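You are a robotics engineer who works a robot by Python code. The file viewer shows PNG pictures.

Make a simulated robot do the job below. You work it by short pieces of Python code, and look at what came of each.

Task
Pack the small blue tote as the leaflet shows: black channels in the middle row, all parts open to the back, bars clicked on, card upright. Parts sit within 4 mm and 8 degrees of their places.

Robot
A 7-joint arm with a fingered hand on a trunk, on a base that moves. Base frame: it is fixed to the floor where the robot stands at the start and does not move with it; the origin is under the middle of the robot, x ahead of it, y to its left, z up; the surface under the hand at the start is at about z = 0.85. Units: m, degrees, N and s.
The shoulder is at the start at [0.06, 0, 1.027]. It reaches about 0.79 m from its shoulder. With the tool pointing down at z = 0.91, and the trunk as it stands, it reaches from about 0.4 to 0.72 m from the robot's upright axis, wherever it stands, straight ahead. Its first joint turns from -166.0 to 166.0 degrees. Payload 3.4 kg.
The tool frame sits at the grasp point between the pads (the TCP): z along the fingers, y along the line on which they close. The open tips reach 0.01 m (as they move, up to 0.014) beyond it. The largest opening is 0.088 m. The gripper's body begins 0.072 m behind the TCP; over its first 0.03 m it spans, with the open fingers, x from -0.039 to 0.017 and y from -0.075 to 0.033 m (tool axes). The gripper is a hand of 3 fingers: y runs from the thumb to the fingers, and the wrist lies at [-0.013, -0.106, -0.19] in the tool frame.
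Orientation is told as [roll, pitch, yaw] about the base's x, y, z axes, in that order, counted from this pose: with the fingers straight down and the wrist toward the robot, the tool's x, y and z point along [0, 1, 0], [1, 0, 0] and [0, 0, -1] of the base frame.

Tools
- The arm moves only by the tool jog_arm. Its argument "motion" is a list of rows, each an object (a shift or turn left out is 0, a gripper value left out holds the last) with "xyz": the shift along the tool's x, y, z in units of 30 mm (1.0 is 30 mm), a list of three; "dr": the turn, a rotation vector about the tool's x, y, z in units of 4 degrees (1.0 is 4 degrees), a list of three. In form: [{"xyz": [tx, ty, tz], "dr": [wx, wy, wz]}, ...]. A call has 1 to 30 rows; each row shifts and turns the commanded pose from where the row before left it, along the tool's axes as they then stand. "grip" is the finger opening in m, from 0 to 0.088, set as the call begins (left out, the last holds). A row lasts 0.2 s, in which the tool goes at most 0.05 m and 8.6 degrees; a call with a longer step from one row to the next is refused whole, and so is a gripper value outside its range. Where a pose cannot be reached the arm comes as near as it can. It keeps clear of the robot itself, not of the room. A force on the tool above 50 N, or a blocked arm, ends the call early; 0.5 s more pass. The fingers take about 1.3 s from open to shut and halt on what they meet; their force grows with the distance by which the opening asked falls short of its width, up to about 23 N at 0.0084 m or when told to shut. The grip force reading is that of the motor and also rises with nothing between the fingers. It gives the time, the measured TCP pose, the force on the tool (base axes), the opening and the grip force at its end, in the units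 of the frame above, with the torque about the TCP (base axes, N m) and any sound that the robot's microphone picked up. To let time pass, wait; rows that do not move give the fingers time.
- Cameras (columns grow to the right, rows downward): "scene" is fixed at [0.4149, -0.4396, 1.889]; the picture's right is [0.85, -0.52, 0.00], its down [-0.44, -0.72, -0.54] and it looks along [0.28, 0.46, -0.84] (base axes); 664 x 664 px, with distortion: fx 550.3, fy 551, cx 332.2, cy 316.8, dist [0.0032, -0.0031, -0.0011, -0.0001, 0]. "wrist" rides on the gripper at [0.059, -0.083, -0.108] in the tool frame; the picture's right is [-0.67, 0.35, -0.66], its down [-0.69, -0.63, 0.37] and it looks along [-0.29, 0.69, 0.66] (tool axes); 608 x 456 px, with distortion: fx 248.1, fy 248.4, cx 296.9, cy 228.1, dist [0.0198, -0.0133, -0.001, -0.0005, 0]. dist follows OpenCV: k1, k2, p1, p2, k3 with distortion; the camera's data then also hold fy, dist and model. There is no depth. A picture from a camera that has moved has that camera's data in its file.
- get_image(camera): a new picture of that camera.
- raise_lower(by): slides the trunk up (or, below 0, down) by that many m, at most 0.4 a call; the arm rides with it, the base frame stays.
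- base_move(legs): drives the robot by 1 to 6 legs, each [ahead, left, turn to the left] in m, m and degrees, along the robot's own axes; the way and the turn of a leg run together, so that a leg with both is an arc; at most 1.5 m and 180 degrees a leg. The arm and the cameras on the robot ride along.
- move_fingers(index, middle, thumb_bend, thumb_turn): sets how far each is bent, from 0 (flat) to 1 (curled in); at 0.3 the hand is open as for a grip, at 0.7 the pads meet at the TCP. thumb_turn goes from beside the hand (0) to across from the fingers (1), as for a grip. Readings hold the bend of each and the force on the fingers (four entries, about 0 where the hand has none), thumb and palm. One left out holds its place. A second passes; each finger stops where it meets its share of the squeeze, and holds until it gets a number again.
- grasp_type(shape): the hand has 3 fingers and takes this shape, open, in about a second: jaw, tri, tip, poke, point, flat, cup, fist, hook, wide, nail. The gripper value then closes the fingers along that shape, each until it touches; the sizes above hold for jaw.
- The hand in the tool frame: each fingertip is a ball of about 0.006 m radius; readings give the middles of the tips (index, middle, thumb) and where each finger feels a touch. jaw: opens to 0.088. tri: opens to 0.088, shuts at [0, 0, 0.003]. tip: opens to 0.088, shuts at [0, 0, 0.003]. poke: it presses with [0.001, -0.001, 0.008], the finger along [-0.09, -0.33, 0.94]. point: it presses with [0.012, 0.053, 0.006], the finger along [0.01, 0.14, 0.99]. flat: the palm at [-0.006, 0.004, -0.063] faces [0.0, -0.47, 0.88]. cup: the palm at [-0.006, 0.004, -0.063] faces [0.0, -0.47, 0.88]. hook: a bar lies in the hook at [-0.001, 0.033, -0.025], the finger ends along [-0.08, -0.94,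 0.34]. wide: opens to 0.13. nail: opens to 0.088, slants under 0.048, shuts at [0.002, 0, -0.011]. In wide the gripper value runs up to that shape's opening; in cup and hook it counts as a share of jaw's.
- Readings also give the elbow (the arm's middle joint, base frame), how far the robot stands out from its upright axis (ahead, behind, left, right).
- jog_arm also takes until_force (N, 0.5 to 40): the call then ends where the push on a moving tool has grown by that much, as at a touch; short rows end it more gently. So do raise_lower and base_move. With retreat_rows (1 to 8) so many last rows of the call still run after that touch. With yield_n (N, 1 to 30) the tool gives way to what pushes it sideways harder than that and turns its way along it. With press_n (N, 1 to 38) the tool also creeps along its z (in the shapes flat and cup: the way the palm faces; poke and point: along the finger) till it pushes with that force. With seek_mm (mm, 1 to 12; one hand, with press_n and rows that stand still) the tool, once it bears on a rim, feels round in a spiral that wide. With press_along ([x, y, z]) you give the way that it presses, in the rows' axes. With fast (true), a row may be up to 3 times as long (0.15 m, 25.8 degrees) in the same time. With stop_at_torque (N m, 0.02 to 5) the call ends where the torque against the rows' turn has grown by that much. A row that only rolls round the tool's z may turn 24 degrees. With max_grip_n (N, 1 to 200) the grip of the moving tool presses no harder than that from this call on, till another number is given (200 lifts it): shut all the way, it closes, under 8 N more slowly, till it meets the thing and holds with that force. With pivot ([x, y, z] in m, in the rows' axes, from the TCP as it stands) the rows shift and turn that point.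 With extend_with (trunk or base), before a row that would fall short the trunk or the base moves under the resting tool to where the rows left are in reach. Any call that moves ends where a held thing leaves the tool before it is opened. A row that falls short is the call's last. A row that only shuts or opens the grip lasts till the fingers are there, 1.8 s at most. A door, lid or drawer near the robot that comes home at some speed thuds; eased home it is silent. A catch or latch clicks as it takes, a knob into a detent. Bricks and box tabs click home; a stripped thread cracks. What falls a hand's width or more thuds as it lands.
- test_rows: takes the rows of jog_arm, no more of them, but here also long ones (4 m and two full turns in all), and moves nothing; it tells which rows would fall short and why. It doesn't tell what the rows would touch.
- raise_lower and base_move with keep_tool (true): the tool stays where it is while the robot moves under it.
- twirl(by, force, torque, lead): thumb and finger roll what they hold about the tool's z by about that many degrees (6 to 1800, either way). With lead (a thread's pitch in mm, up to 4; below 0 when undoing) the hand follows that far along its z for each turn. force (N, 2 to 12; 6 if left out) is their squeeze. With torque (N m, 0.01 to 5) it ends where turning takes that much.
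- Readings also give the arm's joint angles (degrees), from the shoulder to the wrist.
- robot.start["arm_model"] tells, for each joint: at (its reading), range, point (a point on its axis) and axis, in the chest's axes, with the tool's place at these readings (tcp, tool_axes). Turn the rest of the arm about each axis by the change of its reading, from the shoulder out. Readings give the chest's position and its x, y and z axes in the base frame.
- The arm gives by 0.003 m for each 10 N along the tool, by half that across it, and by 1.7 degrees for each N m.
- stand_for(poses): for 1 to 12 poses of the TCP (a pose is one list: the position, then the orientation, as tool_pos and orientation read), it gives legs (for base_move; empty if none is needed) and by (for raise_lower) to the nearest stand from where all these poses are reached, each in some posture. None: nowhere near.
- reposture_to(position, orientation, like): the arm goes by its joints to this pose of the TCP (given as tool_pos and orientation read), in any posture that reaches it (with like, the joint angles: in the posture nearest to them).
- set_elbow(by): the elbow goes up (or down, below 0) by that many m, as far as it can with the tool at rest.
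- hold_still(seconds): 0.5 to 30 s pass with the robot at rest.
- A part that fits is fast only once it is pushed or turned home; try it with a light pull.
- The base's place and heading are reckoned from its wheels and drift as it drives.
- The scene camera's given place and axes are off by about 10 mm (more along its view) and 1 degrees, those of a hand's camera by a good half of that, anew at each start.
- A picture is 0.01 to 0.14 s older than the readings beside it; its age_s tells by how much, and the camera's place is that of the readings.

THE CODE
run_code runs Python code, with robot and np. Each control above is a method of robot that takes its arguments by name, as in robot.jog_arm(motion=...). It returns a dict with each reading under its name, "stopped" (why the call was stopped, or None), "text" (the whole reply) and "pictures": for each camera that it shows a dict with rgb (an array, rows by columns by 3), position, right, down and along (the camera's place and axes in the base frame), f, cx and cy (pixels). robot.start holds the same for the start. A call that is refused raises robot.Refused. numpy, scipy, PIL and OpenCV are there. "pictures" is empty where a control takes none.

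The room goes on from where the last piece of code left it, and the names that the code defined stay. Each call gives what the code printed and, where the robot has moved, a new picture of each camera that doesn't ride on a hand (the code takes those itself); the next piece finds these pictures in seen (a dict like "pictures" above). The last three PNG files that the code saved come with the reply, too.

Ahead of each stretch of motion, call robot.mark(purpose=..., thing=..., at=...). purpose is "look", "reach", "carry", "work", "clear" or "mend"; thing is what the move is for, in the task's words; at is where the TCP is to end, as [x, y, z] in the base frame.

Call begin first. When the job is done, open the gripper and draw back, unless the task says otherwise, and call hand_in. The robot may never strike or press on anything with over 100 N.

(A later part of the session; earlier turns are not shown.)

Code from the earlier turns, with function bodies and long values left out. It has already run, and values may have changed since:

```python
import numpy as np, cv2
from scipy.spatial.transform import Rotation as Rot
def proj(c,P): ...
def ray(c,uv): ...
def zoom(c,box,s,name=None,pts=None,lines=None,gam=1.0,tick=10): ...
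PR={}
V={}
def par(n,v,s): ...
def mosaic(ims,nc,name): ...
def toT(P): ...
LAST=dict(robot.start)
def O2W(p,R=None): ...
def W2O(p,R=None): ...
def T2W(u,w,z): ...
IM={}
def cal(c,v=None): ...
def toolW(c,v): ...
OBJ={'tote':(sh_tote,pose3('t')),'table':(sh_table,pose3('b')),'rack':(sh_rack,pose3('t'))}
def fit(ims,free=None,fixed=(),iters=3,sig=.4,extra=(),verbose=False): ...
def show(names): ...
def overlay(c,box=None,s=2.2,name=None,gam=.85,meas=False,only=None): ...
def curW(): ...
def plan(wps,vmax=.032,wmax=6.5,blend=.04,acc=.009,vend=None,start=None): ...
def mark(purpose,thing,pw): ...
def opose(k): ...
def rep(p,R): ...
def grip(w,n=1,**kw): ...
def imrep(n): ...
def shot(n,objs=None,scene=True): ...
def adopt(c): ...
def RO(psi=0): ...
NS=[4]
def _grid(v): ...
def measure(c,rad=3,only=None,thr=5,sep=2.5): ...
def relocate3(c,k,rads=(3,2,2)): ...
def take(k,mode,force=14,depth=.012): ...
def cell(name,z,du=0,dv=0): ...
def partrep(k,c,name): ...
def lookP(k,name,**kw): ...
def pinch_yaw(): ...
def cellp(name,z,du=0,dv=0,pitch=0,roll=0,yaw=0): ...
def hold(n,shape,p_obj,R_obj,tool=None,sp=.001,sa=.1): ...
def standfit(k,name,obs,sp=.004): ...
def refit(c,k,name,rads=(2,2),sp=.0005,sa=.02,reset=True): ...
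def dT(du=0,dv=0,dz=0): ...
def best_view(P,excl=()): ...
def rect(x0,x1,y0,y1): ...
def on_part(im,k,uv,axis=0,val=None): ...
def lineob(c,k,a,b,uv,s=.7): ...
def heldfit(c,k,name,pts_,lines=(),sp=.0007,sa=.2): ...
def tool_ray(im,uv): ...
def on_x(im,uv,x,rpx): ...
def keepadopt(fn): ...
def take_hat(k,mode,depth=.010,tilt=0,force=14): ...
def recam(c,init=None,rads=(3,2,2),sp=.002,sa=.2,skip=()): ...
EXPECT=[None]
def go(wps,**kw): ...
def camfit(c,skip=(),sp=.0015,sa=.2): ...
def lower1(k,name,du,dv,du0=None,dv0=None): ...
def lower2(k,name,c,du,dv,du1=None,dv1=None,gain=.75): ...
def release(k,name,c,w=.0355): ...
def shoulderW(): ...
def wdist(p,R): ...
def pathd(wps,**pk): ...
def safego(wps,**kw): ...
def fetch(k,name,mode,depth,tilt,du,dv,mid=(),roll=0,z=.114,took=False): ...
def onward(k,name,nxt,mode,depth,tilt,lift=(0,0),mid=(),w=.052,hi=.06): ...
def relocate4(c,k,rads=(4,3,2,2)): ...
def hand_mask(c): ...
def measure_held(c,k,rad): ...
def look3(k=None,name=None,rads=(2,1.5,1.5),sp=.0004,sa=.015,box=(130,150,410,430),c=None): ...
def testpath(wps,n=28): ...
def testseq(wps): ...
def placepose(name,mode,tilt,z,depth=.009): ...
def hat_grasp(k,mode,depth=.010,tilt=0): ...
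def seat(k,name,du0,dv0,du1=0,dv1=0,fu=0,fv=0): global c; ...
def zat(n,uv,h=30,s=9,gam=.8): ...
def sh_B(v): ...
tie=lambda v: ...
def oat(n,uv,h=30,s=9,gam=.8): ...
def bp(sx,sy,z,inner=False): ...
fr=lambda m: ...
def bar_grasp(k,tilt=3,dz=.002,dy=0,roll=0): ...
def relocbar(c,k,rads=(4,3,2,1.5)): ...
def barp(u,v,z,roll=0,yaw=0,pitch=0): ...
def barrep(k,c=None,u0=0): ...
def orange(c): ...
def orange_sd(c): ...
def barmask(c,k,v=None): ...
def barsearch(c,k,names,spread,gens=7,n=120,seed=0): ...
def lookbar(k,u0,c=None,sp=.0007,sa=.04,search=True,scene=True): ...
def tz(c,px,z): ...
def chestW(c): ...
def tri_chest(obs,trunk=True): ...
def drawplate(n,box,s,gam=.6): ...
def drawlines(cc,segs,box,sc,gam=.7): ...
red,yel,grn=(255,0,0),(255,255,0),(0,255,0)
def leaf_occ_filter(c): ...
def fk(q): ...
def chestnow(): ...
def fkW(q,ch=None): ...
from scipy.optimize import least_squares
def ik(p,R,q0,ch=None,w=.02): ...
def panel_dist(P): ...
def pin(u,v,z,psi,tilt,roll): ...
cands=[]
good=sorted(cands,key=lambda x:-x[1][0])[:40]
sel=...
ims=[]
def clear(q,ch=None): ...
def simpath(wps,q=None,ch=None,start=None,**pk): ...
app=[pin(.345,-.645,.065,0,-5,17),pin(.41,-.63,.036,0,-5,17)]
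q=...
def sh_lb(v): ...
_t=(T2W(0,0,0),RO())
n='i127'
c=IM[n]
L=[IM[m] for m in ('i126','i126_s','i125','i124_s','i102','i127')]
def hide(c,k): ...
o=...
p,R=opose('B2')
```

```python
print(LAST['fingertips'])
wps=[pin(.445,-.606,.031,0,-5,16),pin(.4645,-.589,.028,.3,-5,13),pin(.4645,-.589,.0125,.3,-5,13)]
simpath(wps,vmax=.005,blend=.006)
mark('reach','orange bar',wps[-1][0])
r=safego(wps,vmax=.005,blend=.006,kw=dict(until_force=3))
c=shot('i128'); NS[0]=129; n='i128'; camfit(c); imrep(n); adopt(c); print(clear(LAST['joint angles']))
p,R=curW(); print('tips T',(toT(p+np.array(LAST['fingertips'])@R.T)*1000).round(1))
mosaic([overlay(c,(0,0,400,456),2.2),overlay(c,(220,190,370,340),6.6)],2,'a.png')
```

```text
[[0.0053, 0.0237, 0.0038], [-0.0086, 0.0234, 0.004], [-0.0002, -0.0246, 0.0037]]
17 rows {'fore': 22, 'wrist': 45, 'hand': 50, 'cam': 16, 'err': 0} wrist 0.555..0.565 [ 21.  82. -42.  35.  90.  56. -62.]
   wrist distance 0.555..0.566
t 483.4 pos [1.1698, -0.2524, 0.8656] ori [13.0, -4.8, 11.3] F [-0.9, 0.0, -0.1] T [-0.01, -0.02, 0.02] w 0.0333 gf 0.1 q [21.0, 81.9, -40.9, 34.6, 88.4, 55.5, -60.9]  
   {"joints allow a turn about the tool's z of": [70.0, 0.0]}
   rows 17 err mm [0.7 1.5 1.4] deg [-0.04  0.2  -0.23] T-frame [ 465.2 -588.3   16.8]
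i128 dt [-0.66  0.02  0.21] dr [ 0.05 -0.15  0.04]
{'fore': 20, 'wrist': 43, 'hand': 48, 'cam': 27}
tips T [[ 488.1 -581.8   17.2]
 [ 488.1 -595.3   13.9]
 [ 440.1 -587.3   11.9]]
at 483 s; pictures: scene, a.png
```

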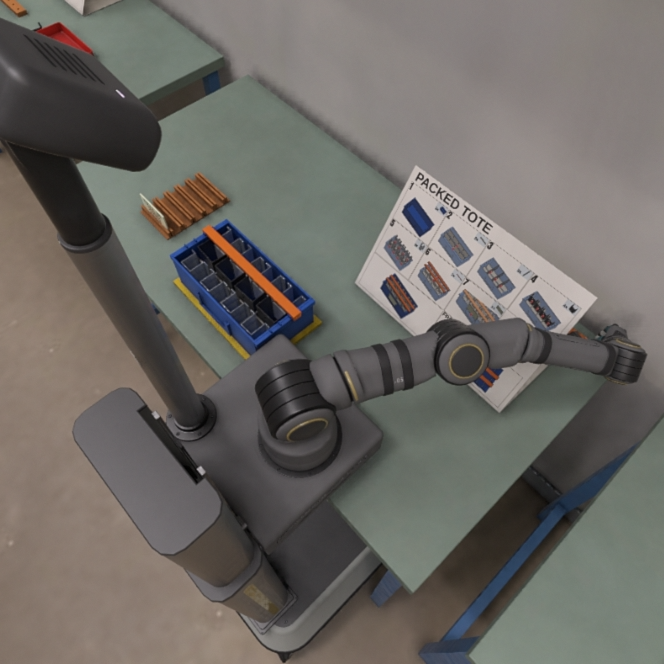

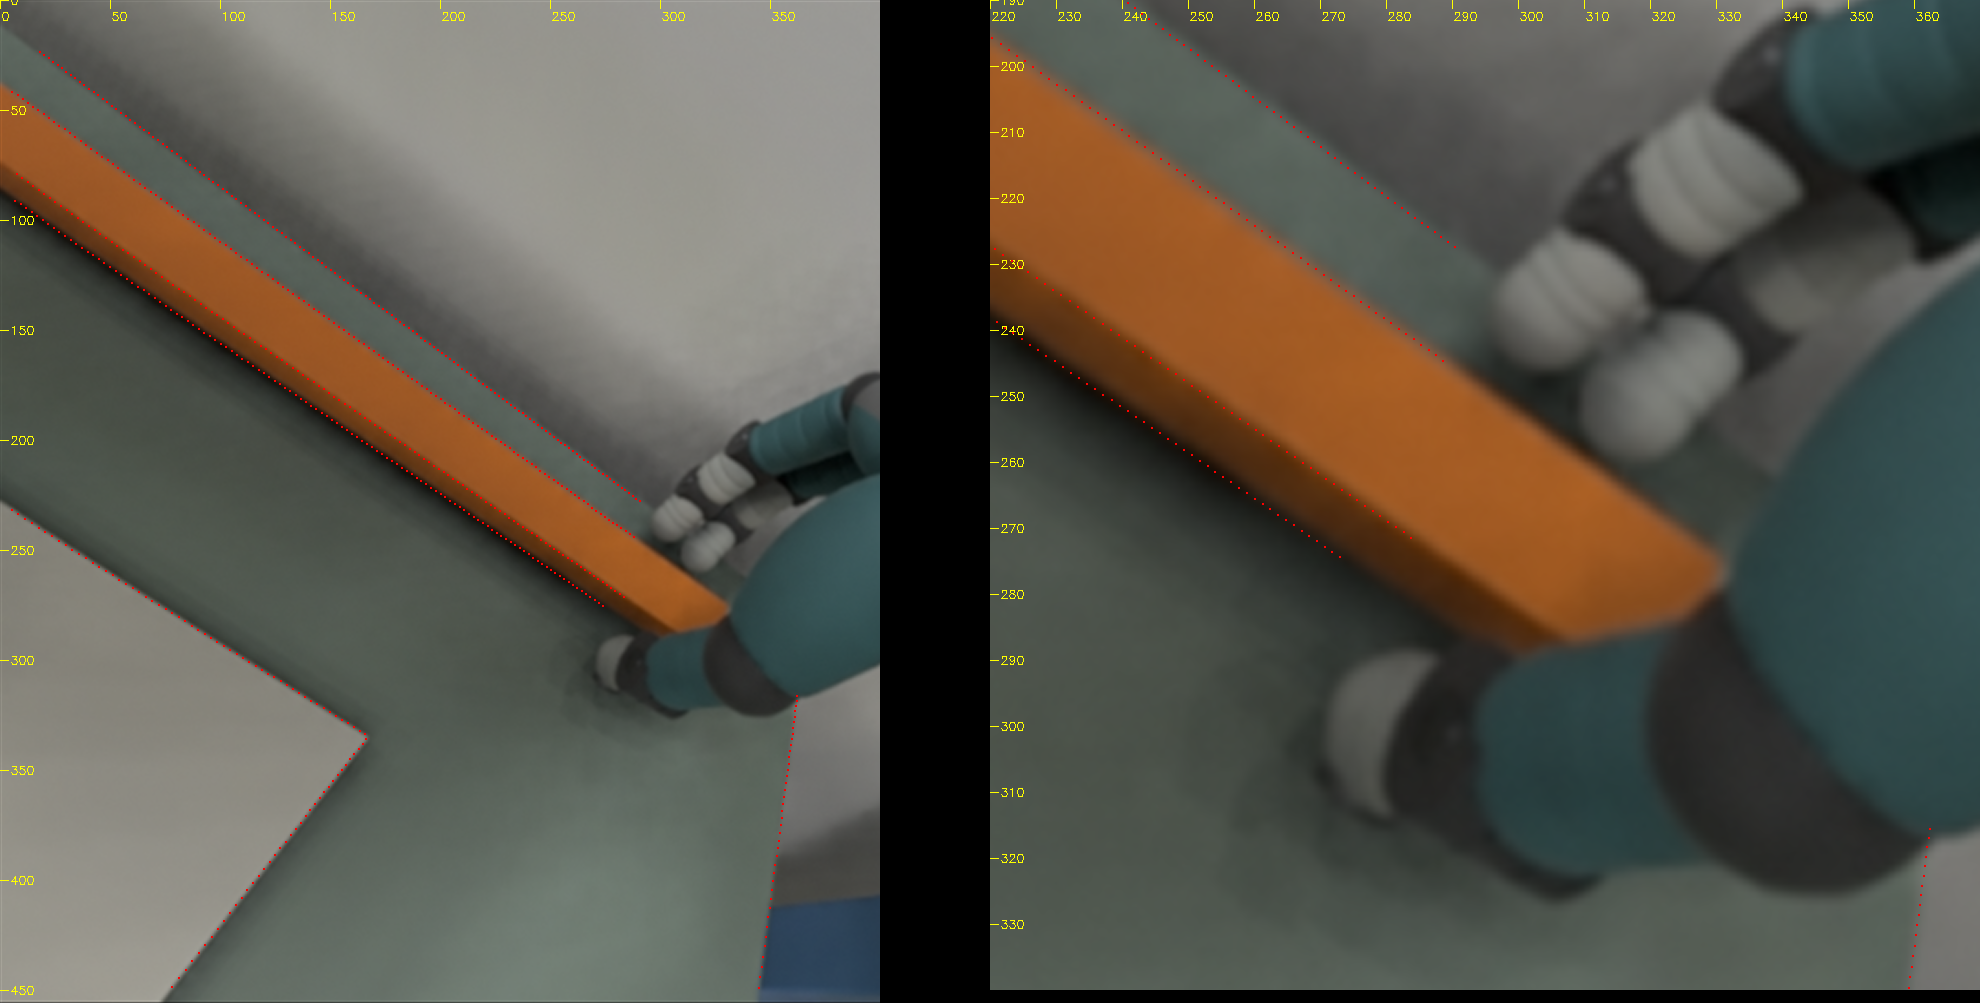

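```python
p,R=curW()
r=go([(p+[0,0,-.0023],R)],vmax=.003,kw=dict(until_force=3))
r=grip(0,1,max_grip_n=16)
c=shot('i129'); NS[0]=130; n='i129'; camfit(c,skip=('B2',)); imrep(n); adopt(c)
p,R=curW(); print('tips T',(toT(p+np.array(LAST['fingertips'])@R.T)*1000).round(1))
mosaic([overlay(c,(0,0,400,456),2.2),overlay(c,(220,190,370,340),6.6)],2,'a.png')
```

```text
t 483.9 pos [1.1688, -0.2528, 0.8627] ori [13.0, -4.8, 11.3] F [-1.5, -0.6, 1.0] T [0.01, 0.02, 0.02] w 0.0333 gf 0.0 q [21.2, 82.3, -40.7, 34.3, 88.4, 55.4, -61.1]  
   {'touch': [None, None, [-0.0057, -0.0263, 0.01]], "joints allow a turn about the tool's z of": [70.0, 0.0]}
   rows 1 err mm [ 0.  -0.6 -1.5] deg [ 0.03  0.18 -0.05] T-frame [ 464.2 -588.5   13.9]
t 485.5 pos [1.1688, -0.2529, 0.8623] ori [13.0, -4.8, 11.3] F [-0.1, -0.2, -0.8] T [-0.01, 0.0, 0.03] w 0.0106 gf 15.2 q [21.3, 82.4, -40.7, 34.3, 88.4, 55.3, -61.1]  
   {'mean force': [0.24, 0.01, 0.21], "joints allow a turn about the tool's z of": [70.0, 0.0]}
   tips [[0.0048, 0.0053, 0.0017], [-0.0087, 0.0062, 0.0002], [0.0004, -0.0003, -0.0025]] [0.1, 0.0, 0.0, 0.0, 0.0, 0.0]
i129 dt [-0.51  0.51  0.26] dr [-0.14 -0.01  0.11]
tips T [[ 469.1 -583.4   13.6]
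 [ 470.2 -596.9   12.2]
 [ 463.3 -588.6   16.3]]
at 486 s; pictures: scene, a.png
```

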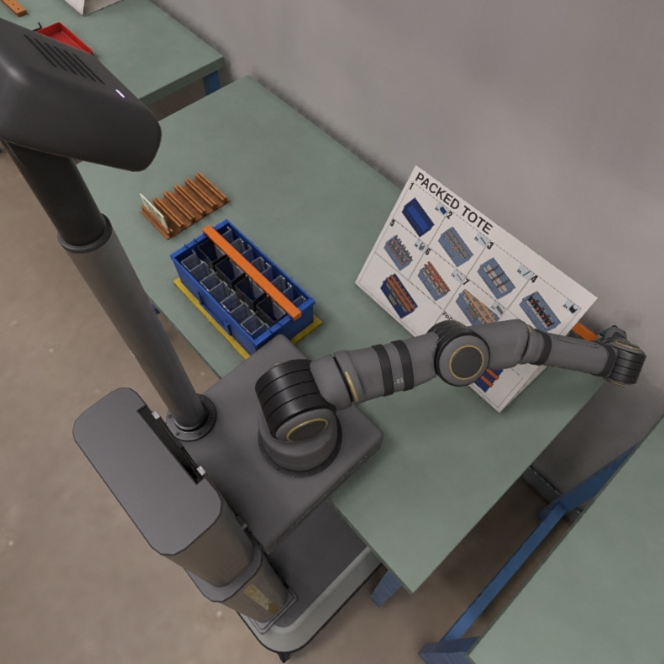

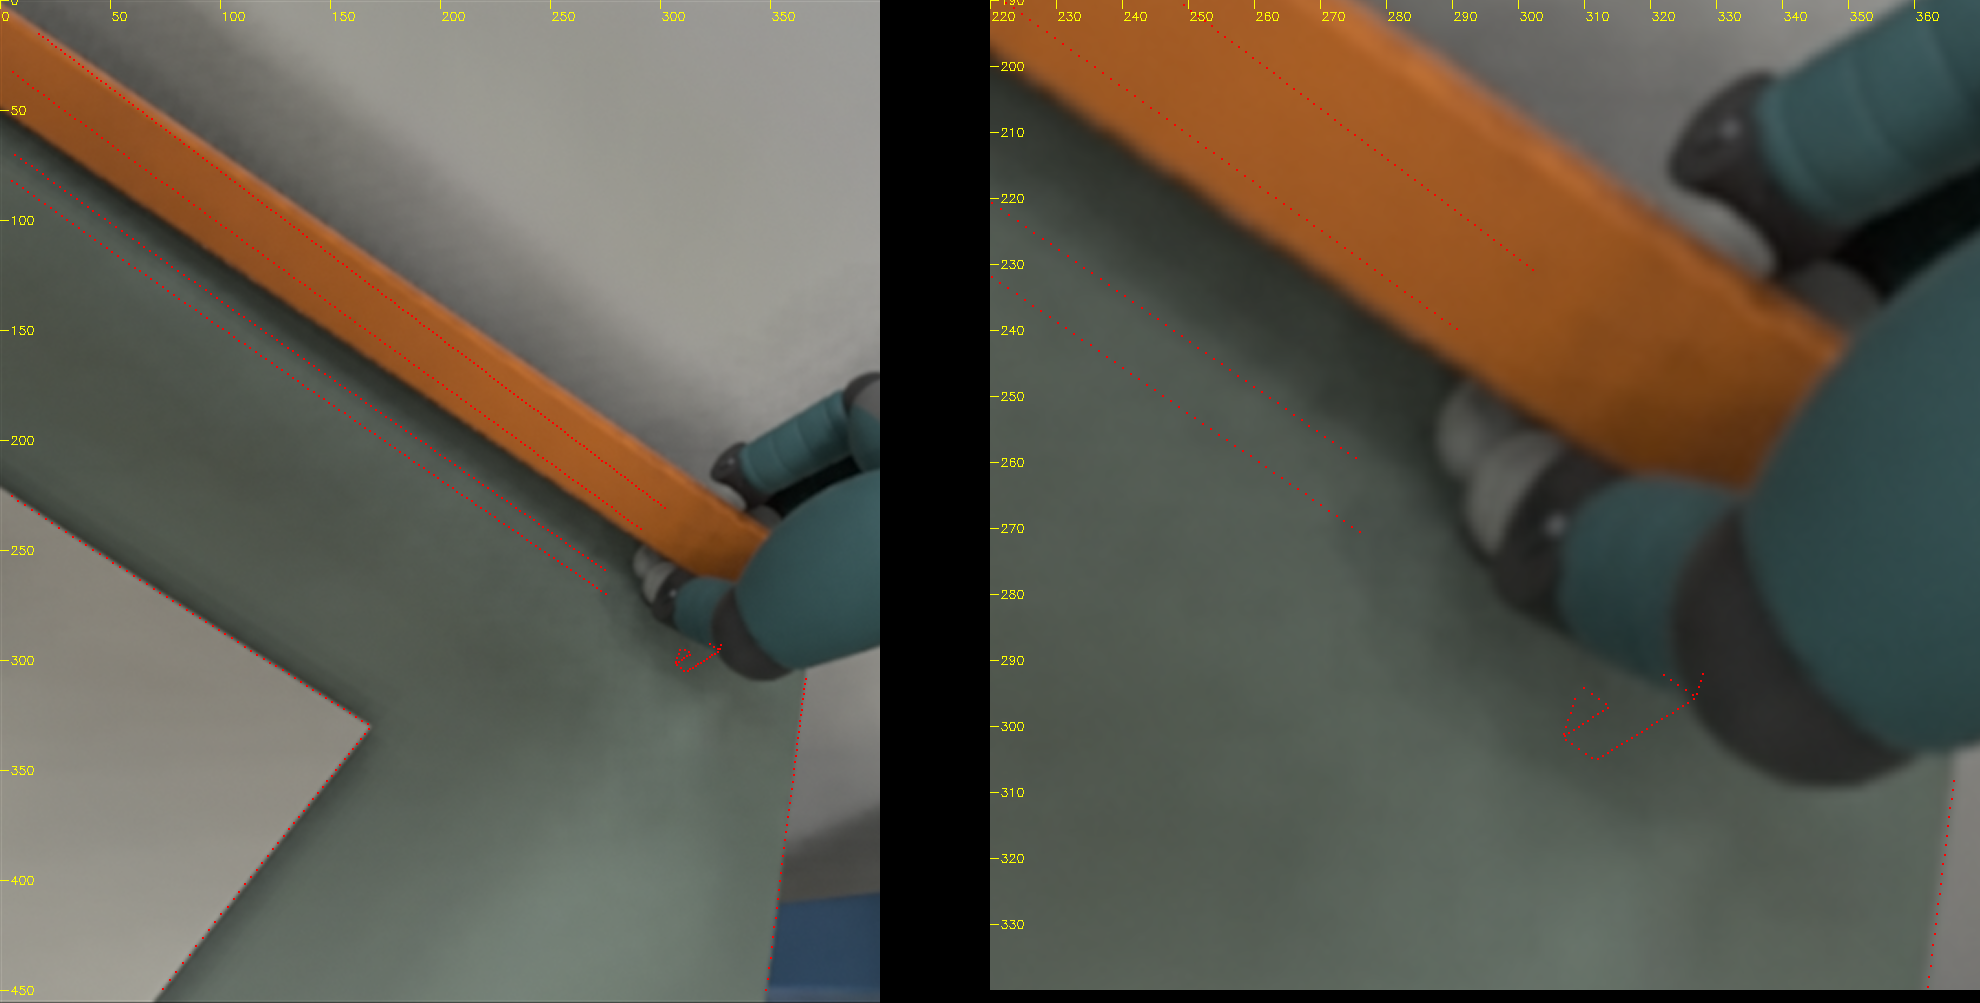

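```python
c=IM['i129']; s=IM['i129_s']
print(LAST['bend'],LAST['finger forces'],LAST.get('touch'))
a=zoom(cal(c),(0,0,420,340),2.6); b=zoom(cal(s),(540,290,660,400),8)
mosaic([a,b],2,'f.png')
```

```text
[0.71, 0.71, 0.65, 1.0] [0.1, 0.0, 0.0, 0.0, 0.0, 0.0] [None, None, [-0.0057, -0.0263, 0.01]]
at 486 s; pictures: none, as the robot has not moved
```

```python
def pose_drag(n):
    # right-end top centre (x,y,z in T), yaw, twist about the length, slope
    def f(v,c):
        R=RO()@Rot.from_euler('yxz',[v[n+'t'],v[n+'s'],v[n+'a']]).as_matrix()
        return T2W(v[n+'x'],v[n+'y'],v[n+'z'])+R@[0,v['BL']/2,0],R
    return f
def bar_corners(p,R):
    return np.array([[x,y,z] for b in [(-.01,.01,-.153,.153,-.008,0),(-.009,.009,.149,.153,-.016,0),(-.009,.009,-.153,-.149,-.016,0)] for x in b[:2] for y in b[2:4] for z in b[4:]])@R.T+p
nm='d129'
for k,val,sd in zip('xyztsa',[.464,-.609,.032,np.radians(-55),np.radians(-3),0],[.005,.002,.005,.3,.03,.03]): V.pop(nm+k,None); par(nm+k,val,sd)
OBJ['B2']=(sh_B,pose_drag(nm)); c['objs']['B2']=OBJ['B2']; s['objs']['B2']=OBJ['B2']
names=[nm+k for k in 'xyztsa']
def proj_pts(cc,P): return proj(cc,np.atleast_2d(P))
# hand-picked edge points: front/lower top edge, back/upper top edge, back/upper bottom edge
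im=c['rgb'].astype(float); 
for x in (20,80,140,200,250,290):
    y0=int(2+ (x-0)*.70); col=im[max(0,y0-15):y0+70,x]; o=(col[:,0]-col[:,2]); print(x,max(0,y0-15),np.round(o[:]).astype(int).tolist())
```

```text
20 1 [6, 4, 4, 5, 4, 4, 4, 4, 4, 4, 6, 10, 21, 38, 59, 79, 94, 106, 116, 121, 122, 121, 118, 114, 113, 113, 112, 112, 112, 112, 112, 112, 111, 111, 111, 110, 110, 111, 110, 110, 109, 108, 107, 107, 107, 108, 107, 107, 106, 106, 106, 105, 106, 105, 103, 103, 102, 100, 97, 92, 81, 64, 43, 25, 12, 5, 3, 2, 3, 3, 2, 1, 1, 1, 0, 0, -1, 0, 0, 0, 0, 0, 0, 0, 0]
80 43 [6, 6, 5, 6, 6, 6, 7, 6, 6, 7, 12, 22, 40, 64, 86, 102, 115, 122, 125, 122, 117, 113, 111, 109, 109, 110, 109, 109, 110, 110, 110, 111, 110, 111, 111, 110, 110, 110, 109, 107, 108, 107, 107, 106, 106, 105, 104, 104, 103, 103, 103, 103, 103, 102, 101, 101, 100, 97, 91, 77, 56, 34, 18, 8, 3, 2, 2, 2, 3, 2, 2, 3, 2, 1, 1, 0, 0, -1, -1, -1, -2, 0, -1, -1, 0]
140 85 [6, 6, 7, 6, 5, 6, 6, 5, 8, 11, 20, 35, 57, 80, 98, 112, 120, 124, 125, 122, 119, 116, 115, 114, 115, 115, 115, 115, 115, 115, 114, 114, 114, 113, 113, 112, 112, 113, 113, 113, 112, 112, 112, 111, 111, 110, 108, 109, 108, 108, 108, 107, 108, 107, 106, 104, 99, 90, 73, 51, 28, 12, 5, 2, 3, 3, 3, 3, 2, 2, 2, 2, 1, 1, 1, 2, 1, 1, 0, 1, 1, 1, 0, 0, 1]
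200 127 [6, 5, 6, 6, 5, 5, 5, 6, 7, 15, 30, 53, 78, 100, 115, 126, 130, 130, 126, 122, 121, 119, 118, 119, 118, 118, 118, 119, 118, 118, 119, 118, 117, 118, 117, 116, 117, 116, 116, 116, 116, 116, 116, 117, 117, 116, 116, 115, 115, 117, 116, 116, 115, 113, 108, 99, 84, 62, 39, 19, 8, 3, 2, 2, 3, 2, 2, 2, 2, 1, 1, 1, 1, 1, 1, 0, 0, 0, -1, 0, -1, -1, 0, 0, 0]
250 162 [5, 5, 6, 6, 5, 5, 6, 6, 11, 22, 42, 67, 90, 110, 123, 131, 134, 132, 130, 127, 125, 125, 124, 124, 124, 124, 125, 125, 125, 124, 125, 124, 124, 124, 124, 124, 124, 124, 124, 124, 123, 123, 124, 123, 123, 123, 122, 123, 122, 122, 120, 119, 116, 110, 97, 75, 50, 27, 12, 5, 4, 3, 3, 2, 2, 2, 1, 2, 1, 2, 2, 1, 1, 1, 1, 1, 0, 1, 0, 0, 0, 0, 0, 0, 0]
290 190 [4, 5, 4, 5, 4, 4, 4, 8, 16, 33, 56, 82, 102, 117, 125, 127, 126, 125, 124, 123, 122, 122, 122, 122, 121, 121, 123, 122, 121, 122, 120, 120, 121, 120, 120, 120, 119, 118, 118, 118, 117, 117, 116, 115, 114, 114, 114, 113, 112, 111, 111, 109, 102, 89, 68, 44, 23, 10, 5, 4, 4, 4, 3, 4, 4, 3, 2, 3, 2, 2, 2, 1, 1, 1, -1, -1, 0, -1, -1, -1, 0, -1, -2, -1, -1]
at 486 s; pictures: none, as the robot has not moved
```

View /workdir/runs/start0/f.png

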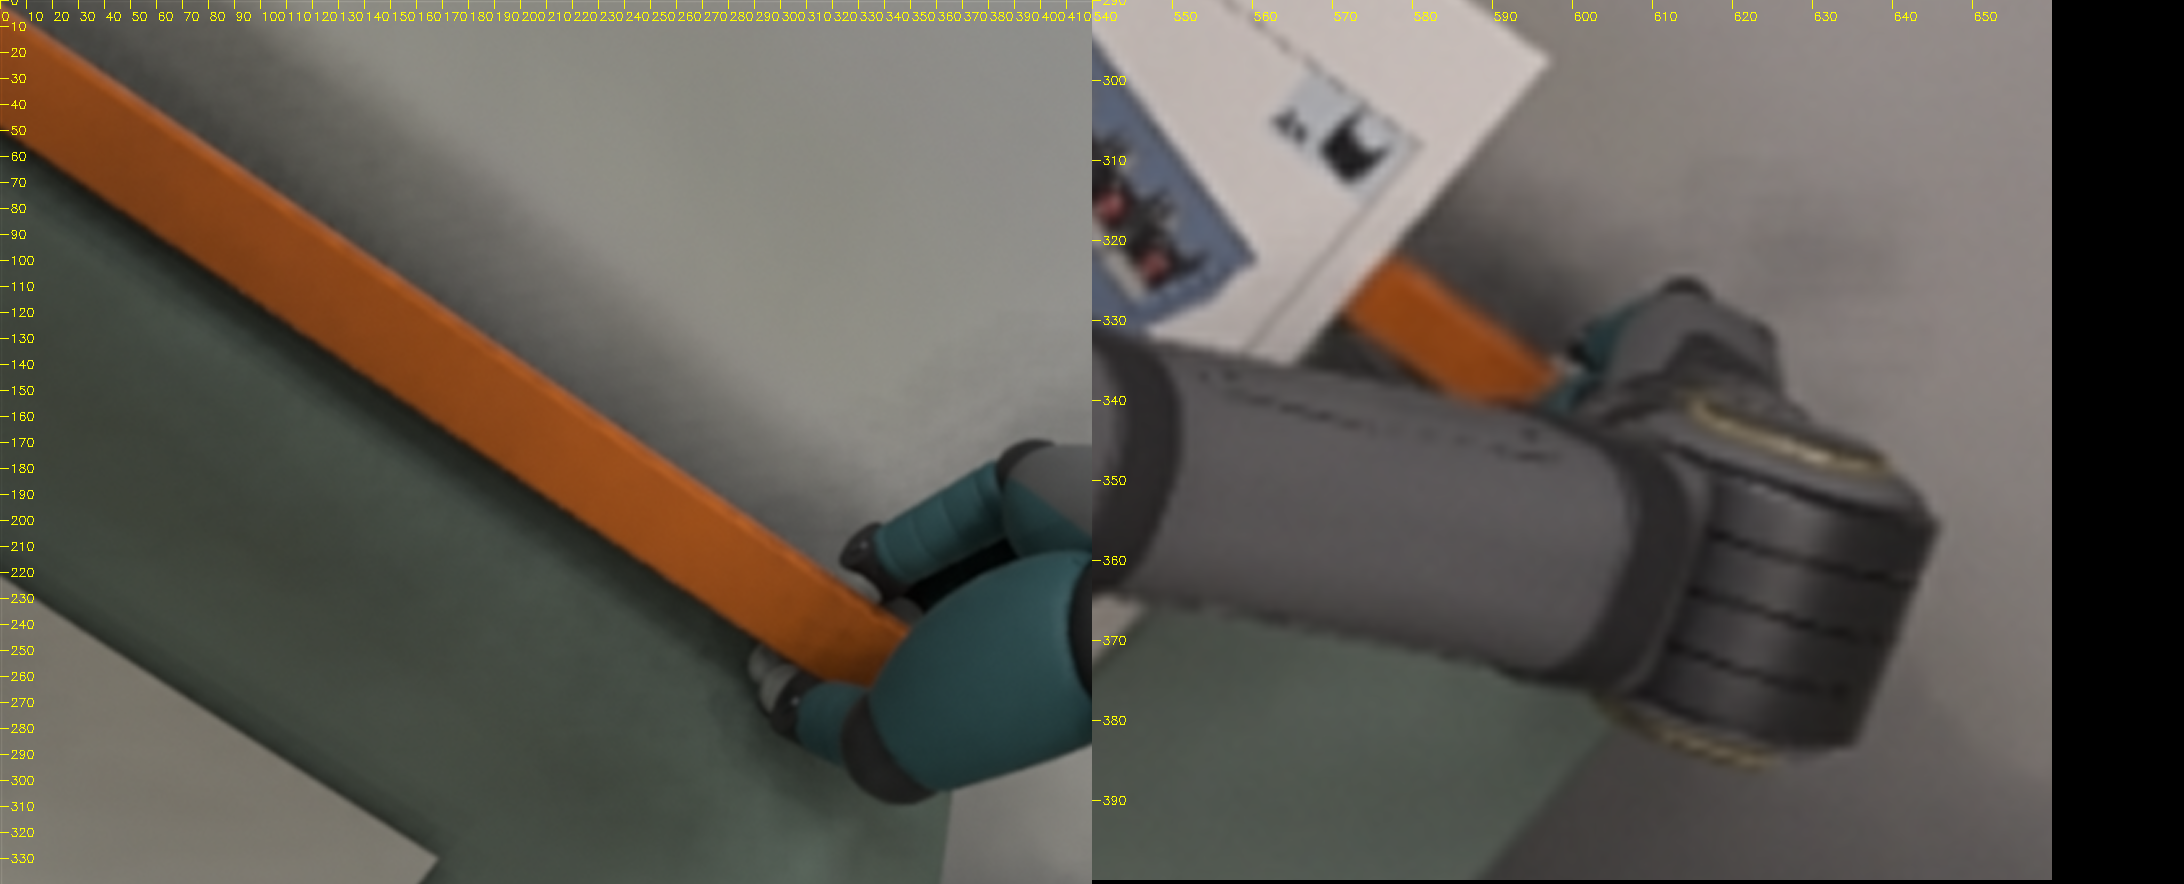

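```python
cc=cal(c); cs=cal(s)
up=[(20,14.9),(80,55.9),(140,97.3),(200,138.6),(250,172.9),(290,200.4)]
lo=[(20,62.4),(80,103.1),(140,144.0),(200,184.1),(250,217.6),(290,244.3)]
mid=[(20,23),(80,63),(140,104.5),(200,145.5),(250,180),(290,207)]
def linedist(cc,a,b,px):
    d=ray(cc,np.array(px,float)); n_=np.cross(a-cc['position'],b-cc['position']); n_/=np.linalg.norm(n_); return d@n_/np.linalg.norm(d,axis=1)*cc['f']
def resd(x):
    v=dict(V); v.update(zip(names,x)); p,R=OBJ['B2'][1](v,c); e=lambda a,z:(p+R@[a,-.15,z],p+R@[a,.15,z])
    r=[linedist(cc,*e(.01,-.008),up),linedist(cc,*e(-.01,0),lo),linedist(cc,*e(.01,0),mid)*.5,linedist(cs,*e(.01,0),[(578.5,321.5),(598,337)]),linedist(cs,*e(-.01,0),[(571.5,329.5),(586,340.3)])]
    zmin=toT(bar_corners(p,R))[:,2].min(); r.append([zmin*3000,(x[1]+.609)*1000]); return np.concatenate(r)
so=least_squares(resd,[V[m] for m in names],x_scale=[.001]*3+[.03,.003,.003]); print(so.fun.round(2))
for m,x in zip(names,so.x): V[m]=x
print((so.x[:3]*1000).round(1),np.degrees(so.x[3:]).round(1))
p,R=OBJ['B2'][1](V,c); C=toT(bar_corners(p,R))*1000; print(C[8:16].round(0),C[16:].round(0))
pt,Rt=curW()
sec=np.array([p+R@[a,-.133,z] for a,z in ((-.01,0),(.01,0),(.01,-.008),(-.01,-.008))]); print('section in tool',((sec-pt)@Rt*1000).round(1))
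mosaic([overlay(c,(0,0,420,340),2.6,only=['B2']),overlay(s,(540,290,660,400),8,only=['B2'])],2,'a.png')
```

```text
[-0.25 -0.2  -0.18 -0.01  0.26  0.41  0.51  0.41 -0.03 -0.07 -0.18 -0.18 -0.46 -0.22 -0.31 -0.22 -0.26 -0.05  1.8   0.35 -0.53 -0.98 -0.05 -0.01]
[ 473.9 -609.    28.9] [-73.1  -2.9   0.3]
[[ 485. -308.    0.]
 [ 470. -308.    5.]
 [ 485. -304.   -0.]
 [ 470. -304.    5.]
 [ 490. -307.   17.]
 [ 475. -307.   22.]
 [ 490. -303.   17.]
 [ 475. -303.   22.]] [[ 487. -610.   16.]
 [ 471. -610.   20.]
 [ 487. -606.   15.]
 [ 471. -606.   20.]
 [ 492. -609.   33.]
 [ 476. -609.   38.]
 [ 492. -605.   33.]
 [ 476. -605.   37.]]
section in tool [[ -0.2   7.4  -4.1]
 [  4.8  14.8 -22. ]
 [  4.1  22.2 -19.2]
 [ -1.   14.8  -1.3]]
at 486 s; pictures: none, as the robot has not moved
```

```python
def trail(Ps,Q,L=.282):
    Q=np.array(Q,float); out=[]
    for a,b in zip(Ps[:-1],Ps[1:]):
        for t in np.linspace(0,1,50)[1:]:
            P=np.array(a)+(np.array(b)-np.array(a))*t; d=Q-P; Q=P+d/np.linalg.norm(d)*L
        out.append((np.array(b),Q.copy(),np.degrees(np.arctan2(*(Q-P)))))
    return out
Ps=[(.474,-.588),(.455,-.66),(.43,-.72),(.38,-.775),(.31,-.81),(.24,-.81),(.17,-.76),(.1,-.68)]
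q=LAST['joint angles']
for (P,Q,phi),roll in zip(trail(Ps,(.478,-.306)),(2,-4,-6,-6,-4,0,0)):
    p,R=pin(P[0]-.01,P[1],.02,-phi*.8,-7,roll); q,e=ik(p,R,q); print(P,Q.round(3),round(phi),round(wdist(p,R),3),round(e,1),clear(q))
c_=IM['i126']; print('bin',tz(c_,(462,350),.04),tz(c_,(462,425),.04),tz(c_,(410,290),0),'cable',tz(IM['i125'],(460,373),0),tz(IM['i125'],(468,455),0))
```

```text
[ 0.455 -0.66 ] [ 0.475 -0.379] 4 0.558 0.0 {'fore': 55, 'wrist': 71, 'hand': 75, 'cam': 36}
[ 0.43 -0.72] [ 0.468 -0.441] 8 0.561 0.0 {'fore': 87, 'wrist': 106, 'hand': 111, 'cam': 66}
[ 0.38  -0.775] [ 0.455 -0.503] 15 0.552 0.0 {'fore': 128, 'wrist': 152, 'hand': 154, 'cam': 103}
[ 0.31 -0.81] [ 0.434 -0.557] 26 0.524 0.0 {'fore': 169, 'wrist': 195, 'hand': 191, 'cam': 134}
[ 0.24 -0.81] [ 0.414 -0.588] 38 0.478 0.0 {'fore': 202, 'wrist': 215, 'hand': 206, 'cam': 149}
[ 0.17 -0.76] [ 0.402 -0.599] 55 0.393 0.0 {'fore': 223, 'wrist': 214, 'hand': 189, 'cam': 143}
[ 0.1  -0.68] [ 0.373 -0.611] 76 0.281 0.0 {'fore': 232, 'wrist': 219, 'hand': 175, 'cam': 148}
bin [ 430. -941.   40.] [ 322. -914.   40.] [ 523. -880.    0.] cable [  245. -1007.     0.] [ 130. -997.    0.]
at 486 s; pictures: none, as the robot has not moved
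```

```python
p0,R0_=curW()
w=[pin(.446,-.655,.018,0,-5,6)]
simpath(w,vmax=.005)
mark('mend','orange bar',w[-1][0])
r=safego(w,vmax=.005,kw=dict(until_force=3))
c=shot('i130'); NS[0]=131; n='i130'; camfit(c,skip=('B2',)); imrep(n); adopt(c); print(LAST['fingertips'],LAST['finger forces'])
mosaic([overlay(c,(0,0,608,456),2,only=['lb','table','leaf']),zoom(cal(IM['i130_s']),(540,290,664,420),7)],2,'a.png')
```

```text
15 rows {'fore': 24, 'wrist': 47, 'hand': 51, 'cam': 27, 'err': 0} wrist 0.566..0.574 [ 30.  87. -45.  21.  85.  56. -59.]
   wrist distance 0.566..0.574
t 489.1 pos [1.1648, -0.3219, 0.8701] ori [6.4, -4.9, 11.3] F [0.7, 1.3, -0.2] T [-0.01, 0.02, -0.05] w 0.0002 gf 15.9 q [33.1, 89.9, -44.5, 13.5, 83.3, 56.5, -55.1]  
   {'touch': [[0.0073, 0.0082, -0.0156], None, None], "joints allow a turn about the tool's z of": [0.0, 0.0]}
   rows 15 err mm [1.1 0.  0.3] deg [0.37 0.18 0.11] T-frame [ 446.8 -655.5   21.3]
i130 dt [-0.62  0.31  0.48] dr [-0.02 -0.13 -0.01]
[[0.0055, 0.0033, 0.0032], [-0.0087, 0.0006, 0.0027], [-0.001, -0.0004, -0.0001]] [1.7, 0.0, 0.0, 0.0, 0.0, 0.0]
at 489 s; pictures: scene
```

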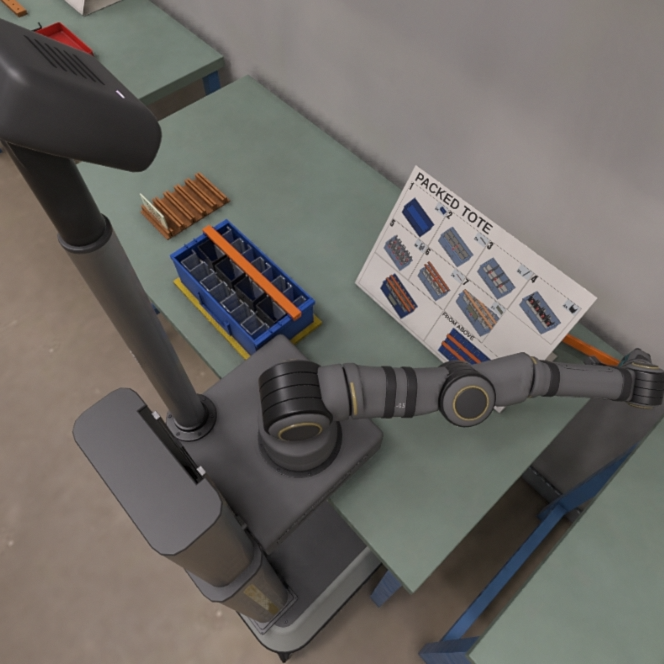

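View /workdir/runs/start0/a.png

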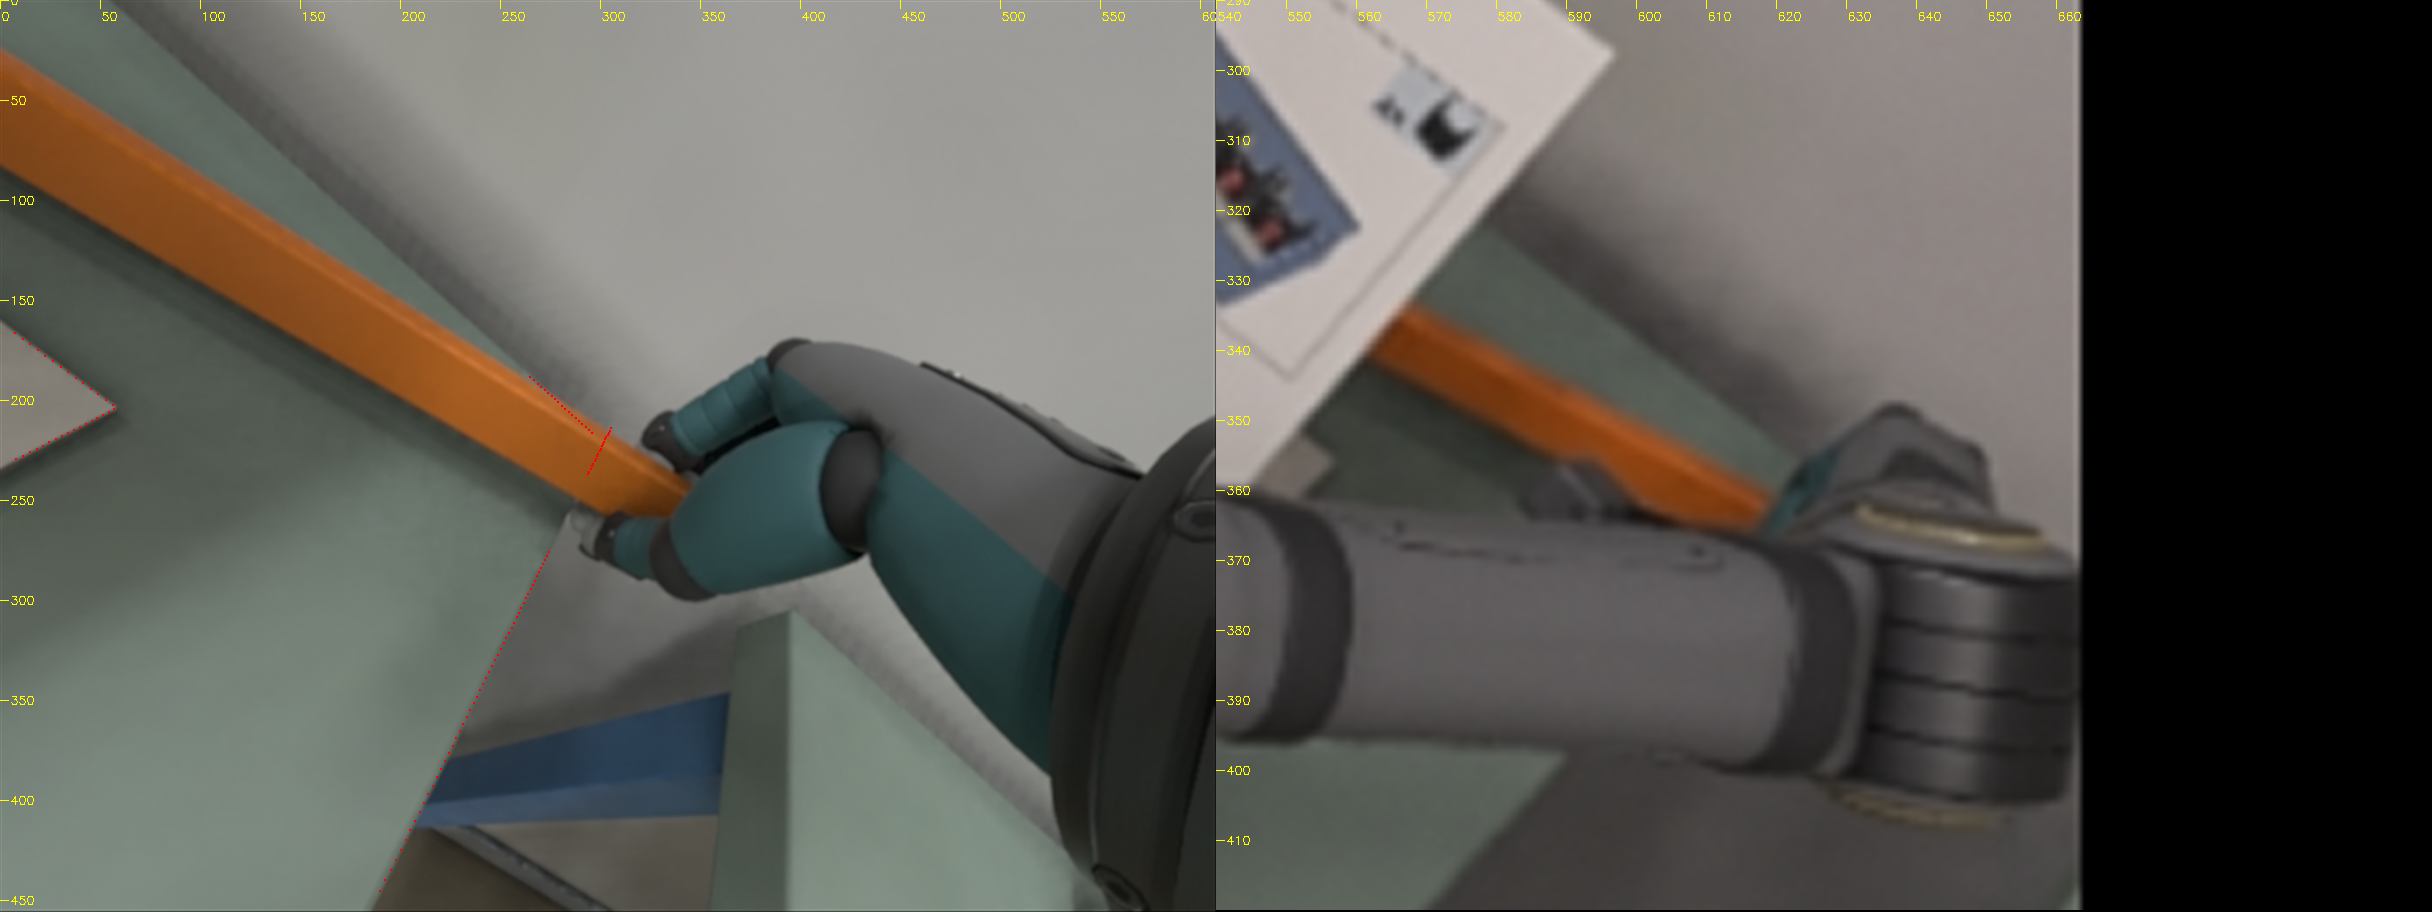

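```python
s=IM['i130_s']; cc=cal(c); cs=cal(s)
def edge_cols(c,xs,ylo,yhi,thr=None):
    im=c['rgb'].astype(float); o=im[...,0]-im[...,2]; up=[];lo=[]
    for x in xs:
        a,b=int(ylo(x)),int(yhi(x)); a=max(a,0); col=o[a:b,x]; m=col.max(); bg=np.median(np.r_[col[:3],col[-3:]]); t=(np.median(col[col>m*.6])+bg)/2; i=np.where(col>t)[0]
        i0,i1=i[0],i[-1]
        if i0>0: up.append((x,a+i0-(col[i0]-t)/(col[i0]-col[i0-1])))
        if i1<len(col)-1: lo.append((x,a+i1+(col[i1]-t)/(col[i1]-col[i1+1])))
    return up,lo
up,lo=edge_cols(c,range(10,280,30),lambda x:10+.63*x,lambda x:100+.6*x)
sup,slo=edge_cols(s,range(570,612,4),lambda x:325+.5*(x-565),lambda x:350+.5*(x-565)); slo=[p for p in slo if p[0]<583 or 602<p[0]<607]
nm='d130'
def fit_drag(nm,x0,c,s,up,lo,sup,slo,sides=((.01,-.008),(-.01,0)),along=None):
    for k,val in zip('xyztsa',x0): V.pop(nm+k,None); par(nm+k,val,.01)
    OBJ['B2']=(sh_B,pose_drag(nm)); c['objs']['B2']=OBJ['B2']; s['objs']['B2']=OBJ['B2']; names=[nm+k for k in 'xyztsa']; cc=cal(c); cs=cal(s); pt,Rt=toolW(c,V)
    def resd(x):
        v=dict(V); v.update(zip(names,x)); p,R=OBJ['B2'][1](v,c); e=lambda a,z:(p+R@[a,-.15,z],p+R@[a,.15,z])
        r=[linedist(cc,*e(*sides[0]),up),linedist(cc,*e(*sides[1]),lo)]
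        if sup: r.append(linedist(cs,*e(*sides[0]),sup)*2)
        if slo: r.append(linedist(cs,*e(*sides[1]),slo)*2)
        zmin=toT(bar_corners(p,R))[:,2].min(); r.append([zmin*3000,((p+R@[0,-.153,0]-pt)@Rt[:,0]+.022)*1000,(x[3]-x0[3])*3]); return np.concatenate(r)
    so=least_squares(resd,x0,x_scale=[.001]*3+[.03,.003,.003]); print(so.fun.round(1))
    for m,x in zip(names,so.x): V[m]=x
    p,R=OBJ['B2'][1](V,c); print('near end',(so.x[:3]*1000).round(1),'twist, slope, yaw',np.degrees(so.x[3:]).round(1),'far end',(toT(p+R@[0,.153,-.004])[0]*1000).round(0))
    sec=np.array([p+R@[a,-.131,z] for a,z in ((-.01,0),(.01,0),(.01,-.008),(-.01,-.008))]); print('section in tool',((sec-pt)@Rt*1000).round(1).tolist())
fit_drag(nm,[.447,-.675,.035,np.radians(-88),np.radians(-4),0],c,s,up,lo,sup,slo)
mosaic([overlay(c,(0,0,420,340),2.4,only=['B2']),overlay(c,(270,190,370,290),8,only=[],gam=.6)],2,'g.png')
```

```text
[ 0.1  0.   0.   0.1  0.1 -0.   0.  -0.2 -0.1  0.   0.1  0.1  0.1 -0.1 -0.  -0.  -0.   0.  -0.  -0.1  0.2  0.  -0.4 -0.1  0.1 -0.2  0.1  0.2  0.1 -0.1 -0.3
 -0.2 -0.3  0.5  0.   0.   0.2]
near end [ 450.7 -680.3   41.6] twist, slope, yaw [-84.4  -5.8   7.8] far end [ 413. -378.   10.]
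section in tool [[-2.8, 2.4, -8.3], [1.5, 5.8, -27.5], [2.4, 13.6, -25.9], [-2.0, 10.2, -6.7]]
at 489 s; pictures: none, as the robot has not moved
```

View /workdir/runs/start0/g.png

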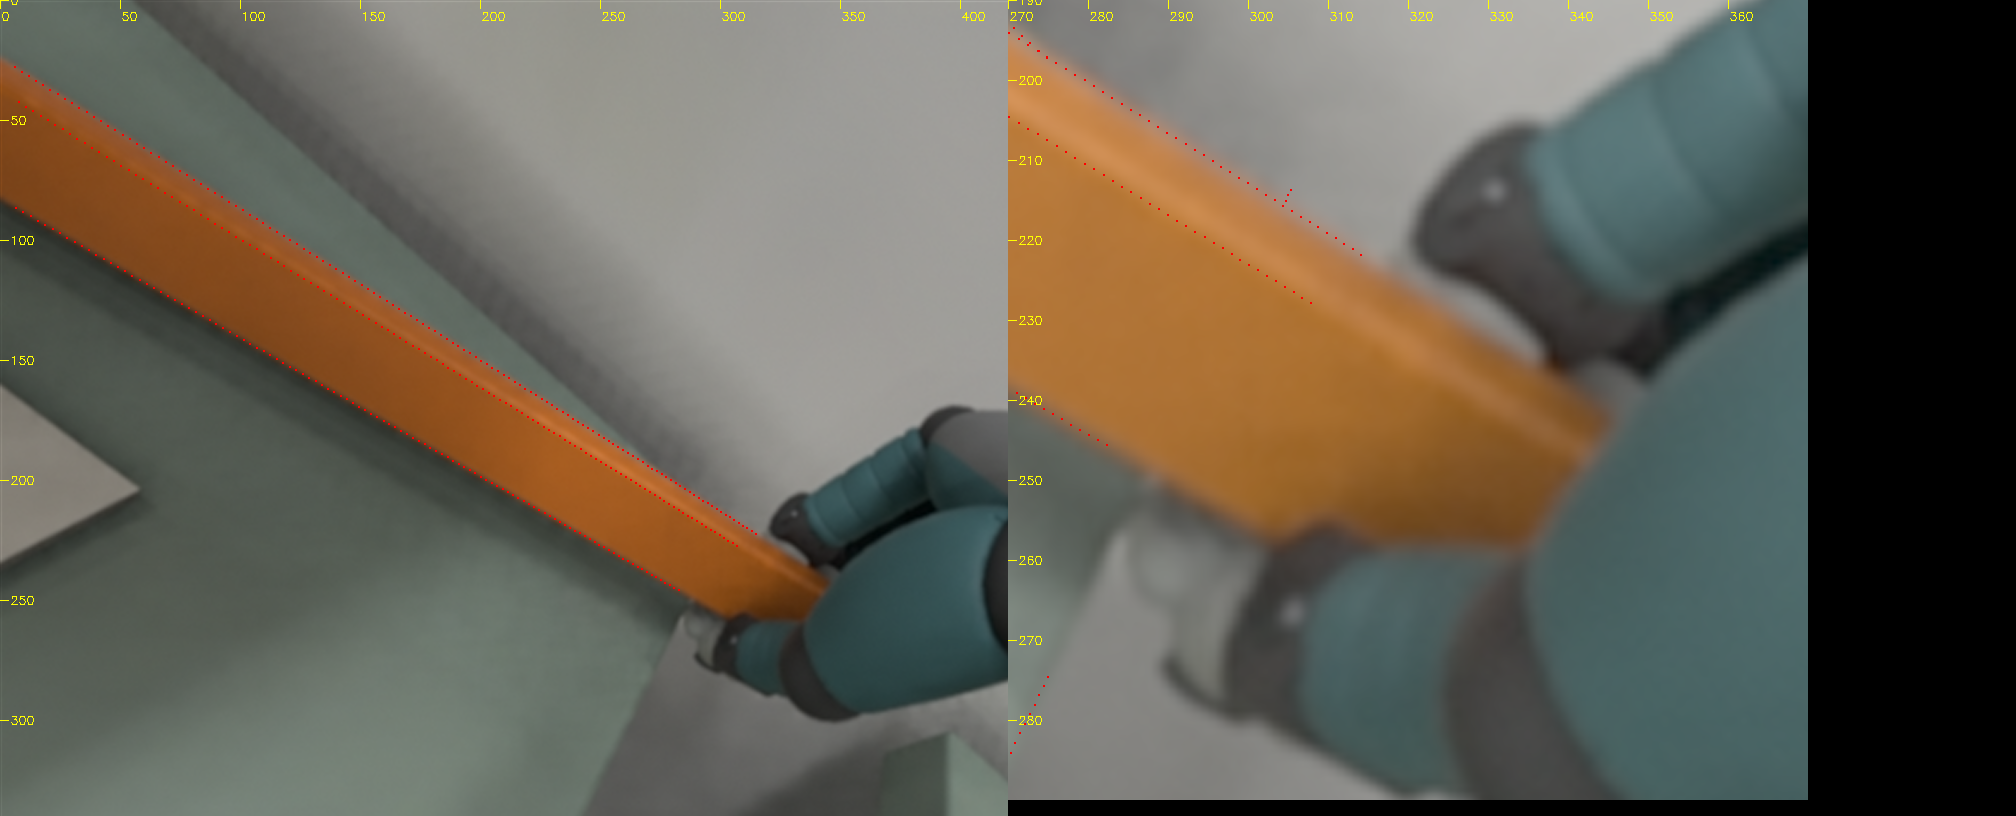

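```python
w=[pin(.432,-.68,.018,-11,-5,1),pin(.41,-.725,.018,-18,-5,-3),pin(.365,-.765,.018,-25,-5,-4)]
simpath(w,vmax=.005,blend=.02)
mark('mend','orange bar',w[-1][0])
r=safego(w,vmax=.006,wmax=3,blend=.02,kw=dict(until_force=3))
c=shot('i131'); NS[0]=132; n='i131'; camfit(c,skip=('B2',)); imrep(n); adopt(c); print(LAST['fingertips'],LAST['finger forces'])
mosaic([overlay(c,(0,0,608,456),1.8,only=['lb','table','leaf']),zoom(cal(IM['i131_s']),(520,300,664,460),5)],2,'h.png')
```

```text
28 rows {'fore': 74, 'wrist': 81, 'hand': 90, 'cam': 44, 'err': np.float64(15.6)} wrist 0.572..0.572 [ 44.  93. -55.   2.  69.  51. -28.]
   wrist distance 0.538..0.570
t 490.7 pos [1.1654, -0.3245, 0.8828] ori [5.9, -5.3, 10.8] F [0.9, 0.8, -0.2] T [-0.01, 0.01, -0.02] w 0.0002 gf 15.4 q [32.7, 87.8, -39.4, 16.5, 78.8, 55.4, -56.2] STOP stopped in row 2: the arm was blocked; the commanded pose is now the measured one
   {'touch': [[0.0073, 0.008, -0.0159], None, None], "joints allow a turn about the tool's z of": [70.0, 0.0], 'the trunk leant on something, up to 55 N': '', 'hardest press of base, trunk or arm so far': '54 N', 'stops so far': 1, 'stopped in row 2': 'the arm was blocked; the commanded pose is now the measured one'}
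   rows 24 err mm [ 59.7 120.5  13. ] deg [ 9.93 -0.56 25.4 ] T-frame [ 446.9 -658.2   34. ]
i131 dt [-1.09 -0.82  0.07] dr [ 0.1  -0.04 -0.12]
[[0.0055, 0.0033, 0.0032], [-0.0087, 0.0006, 0.0027], [-0.001, -0.0004, -0.0001]] [1.5, 0.0, 0.2, 0.1, 0.1, 0.0]
at 491 s; hardest press of base, trunk or arm so far: 54 N; pictures: scene
```

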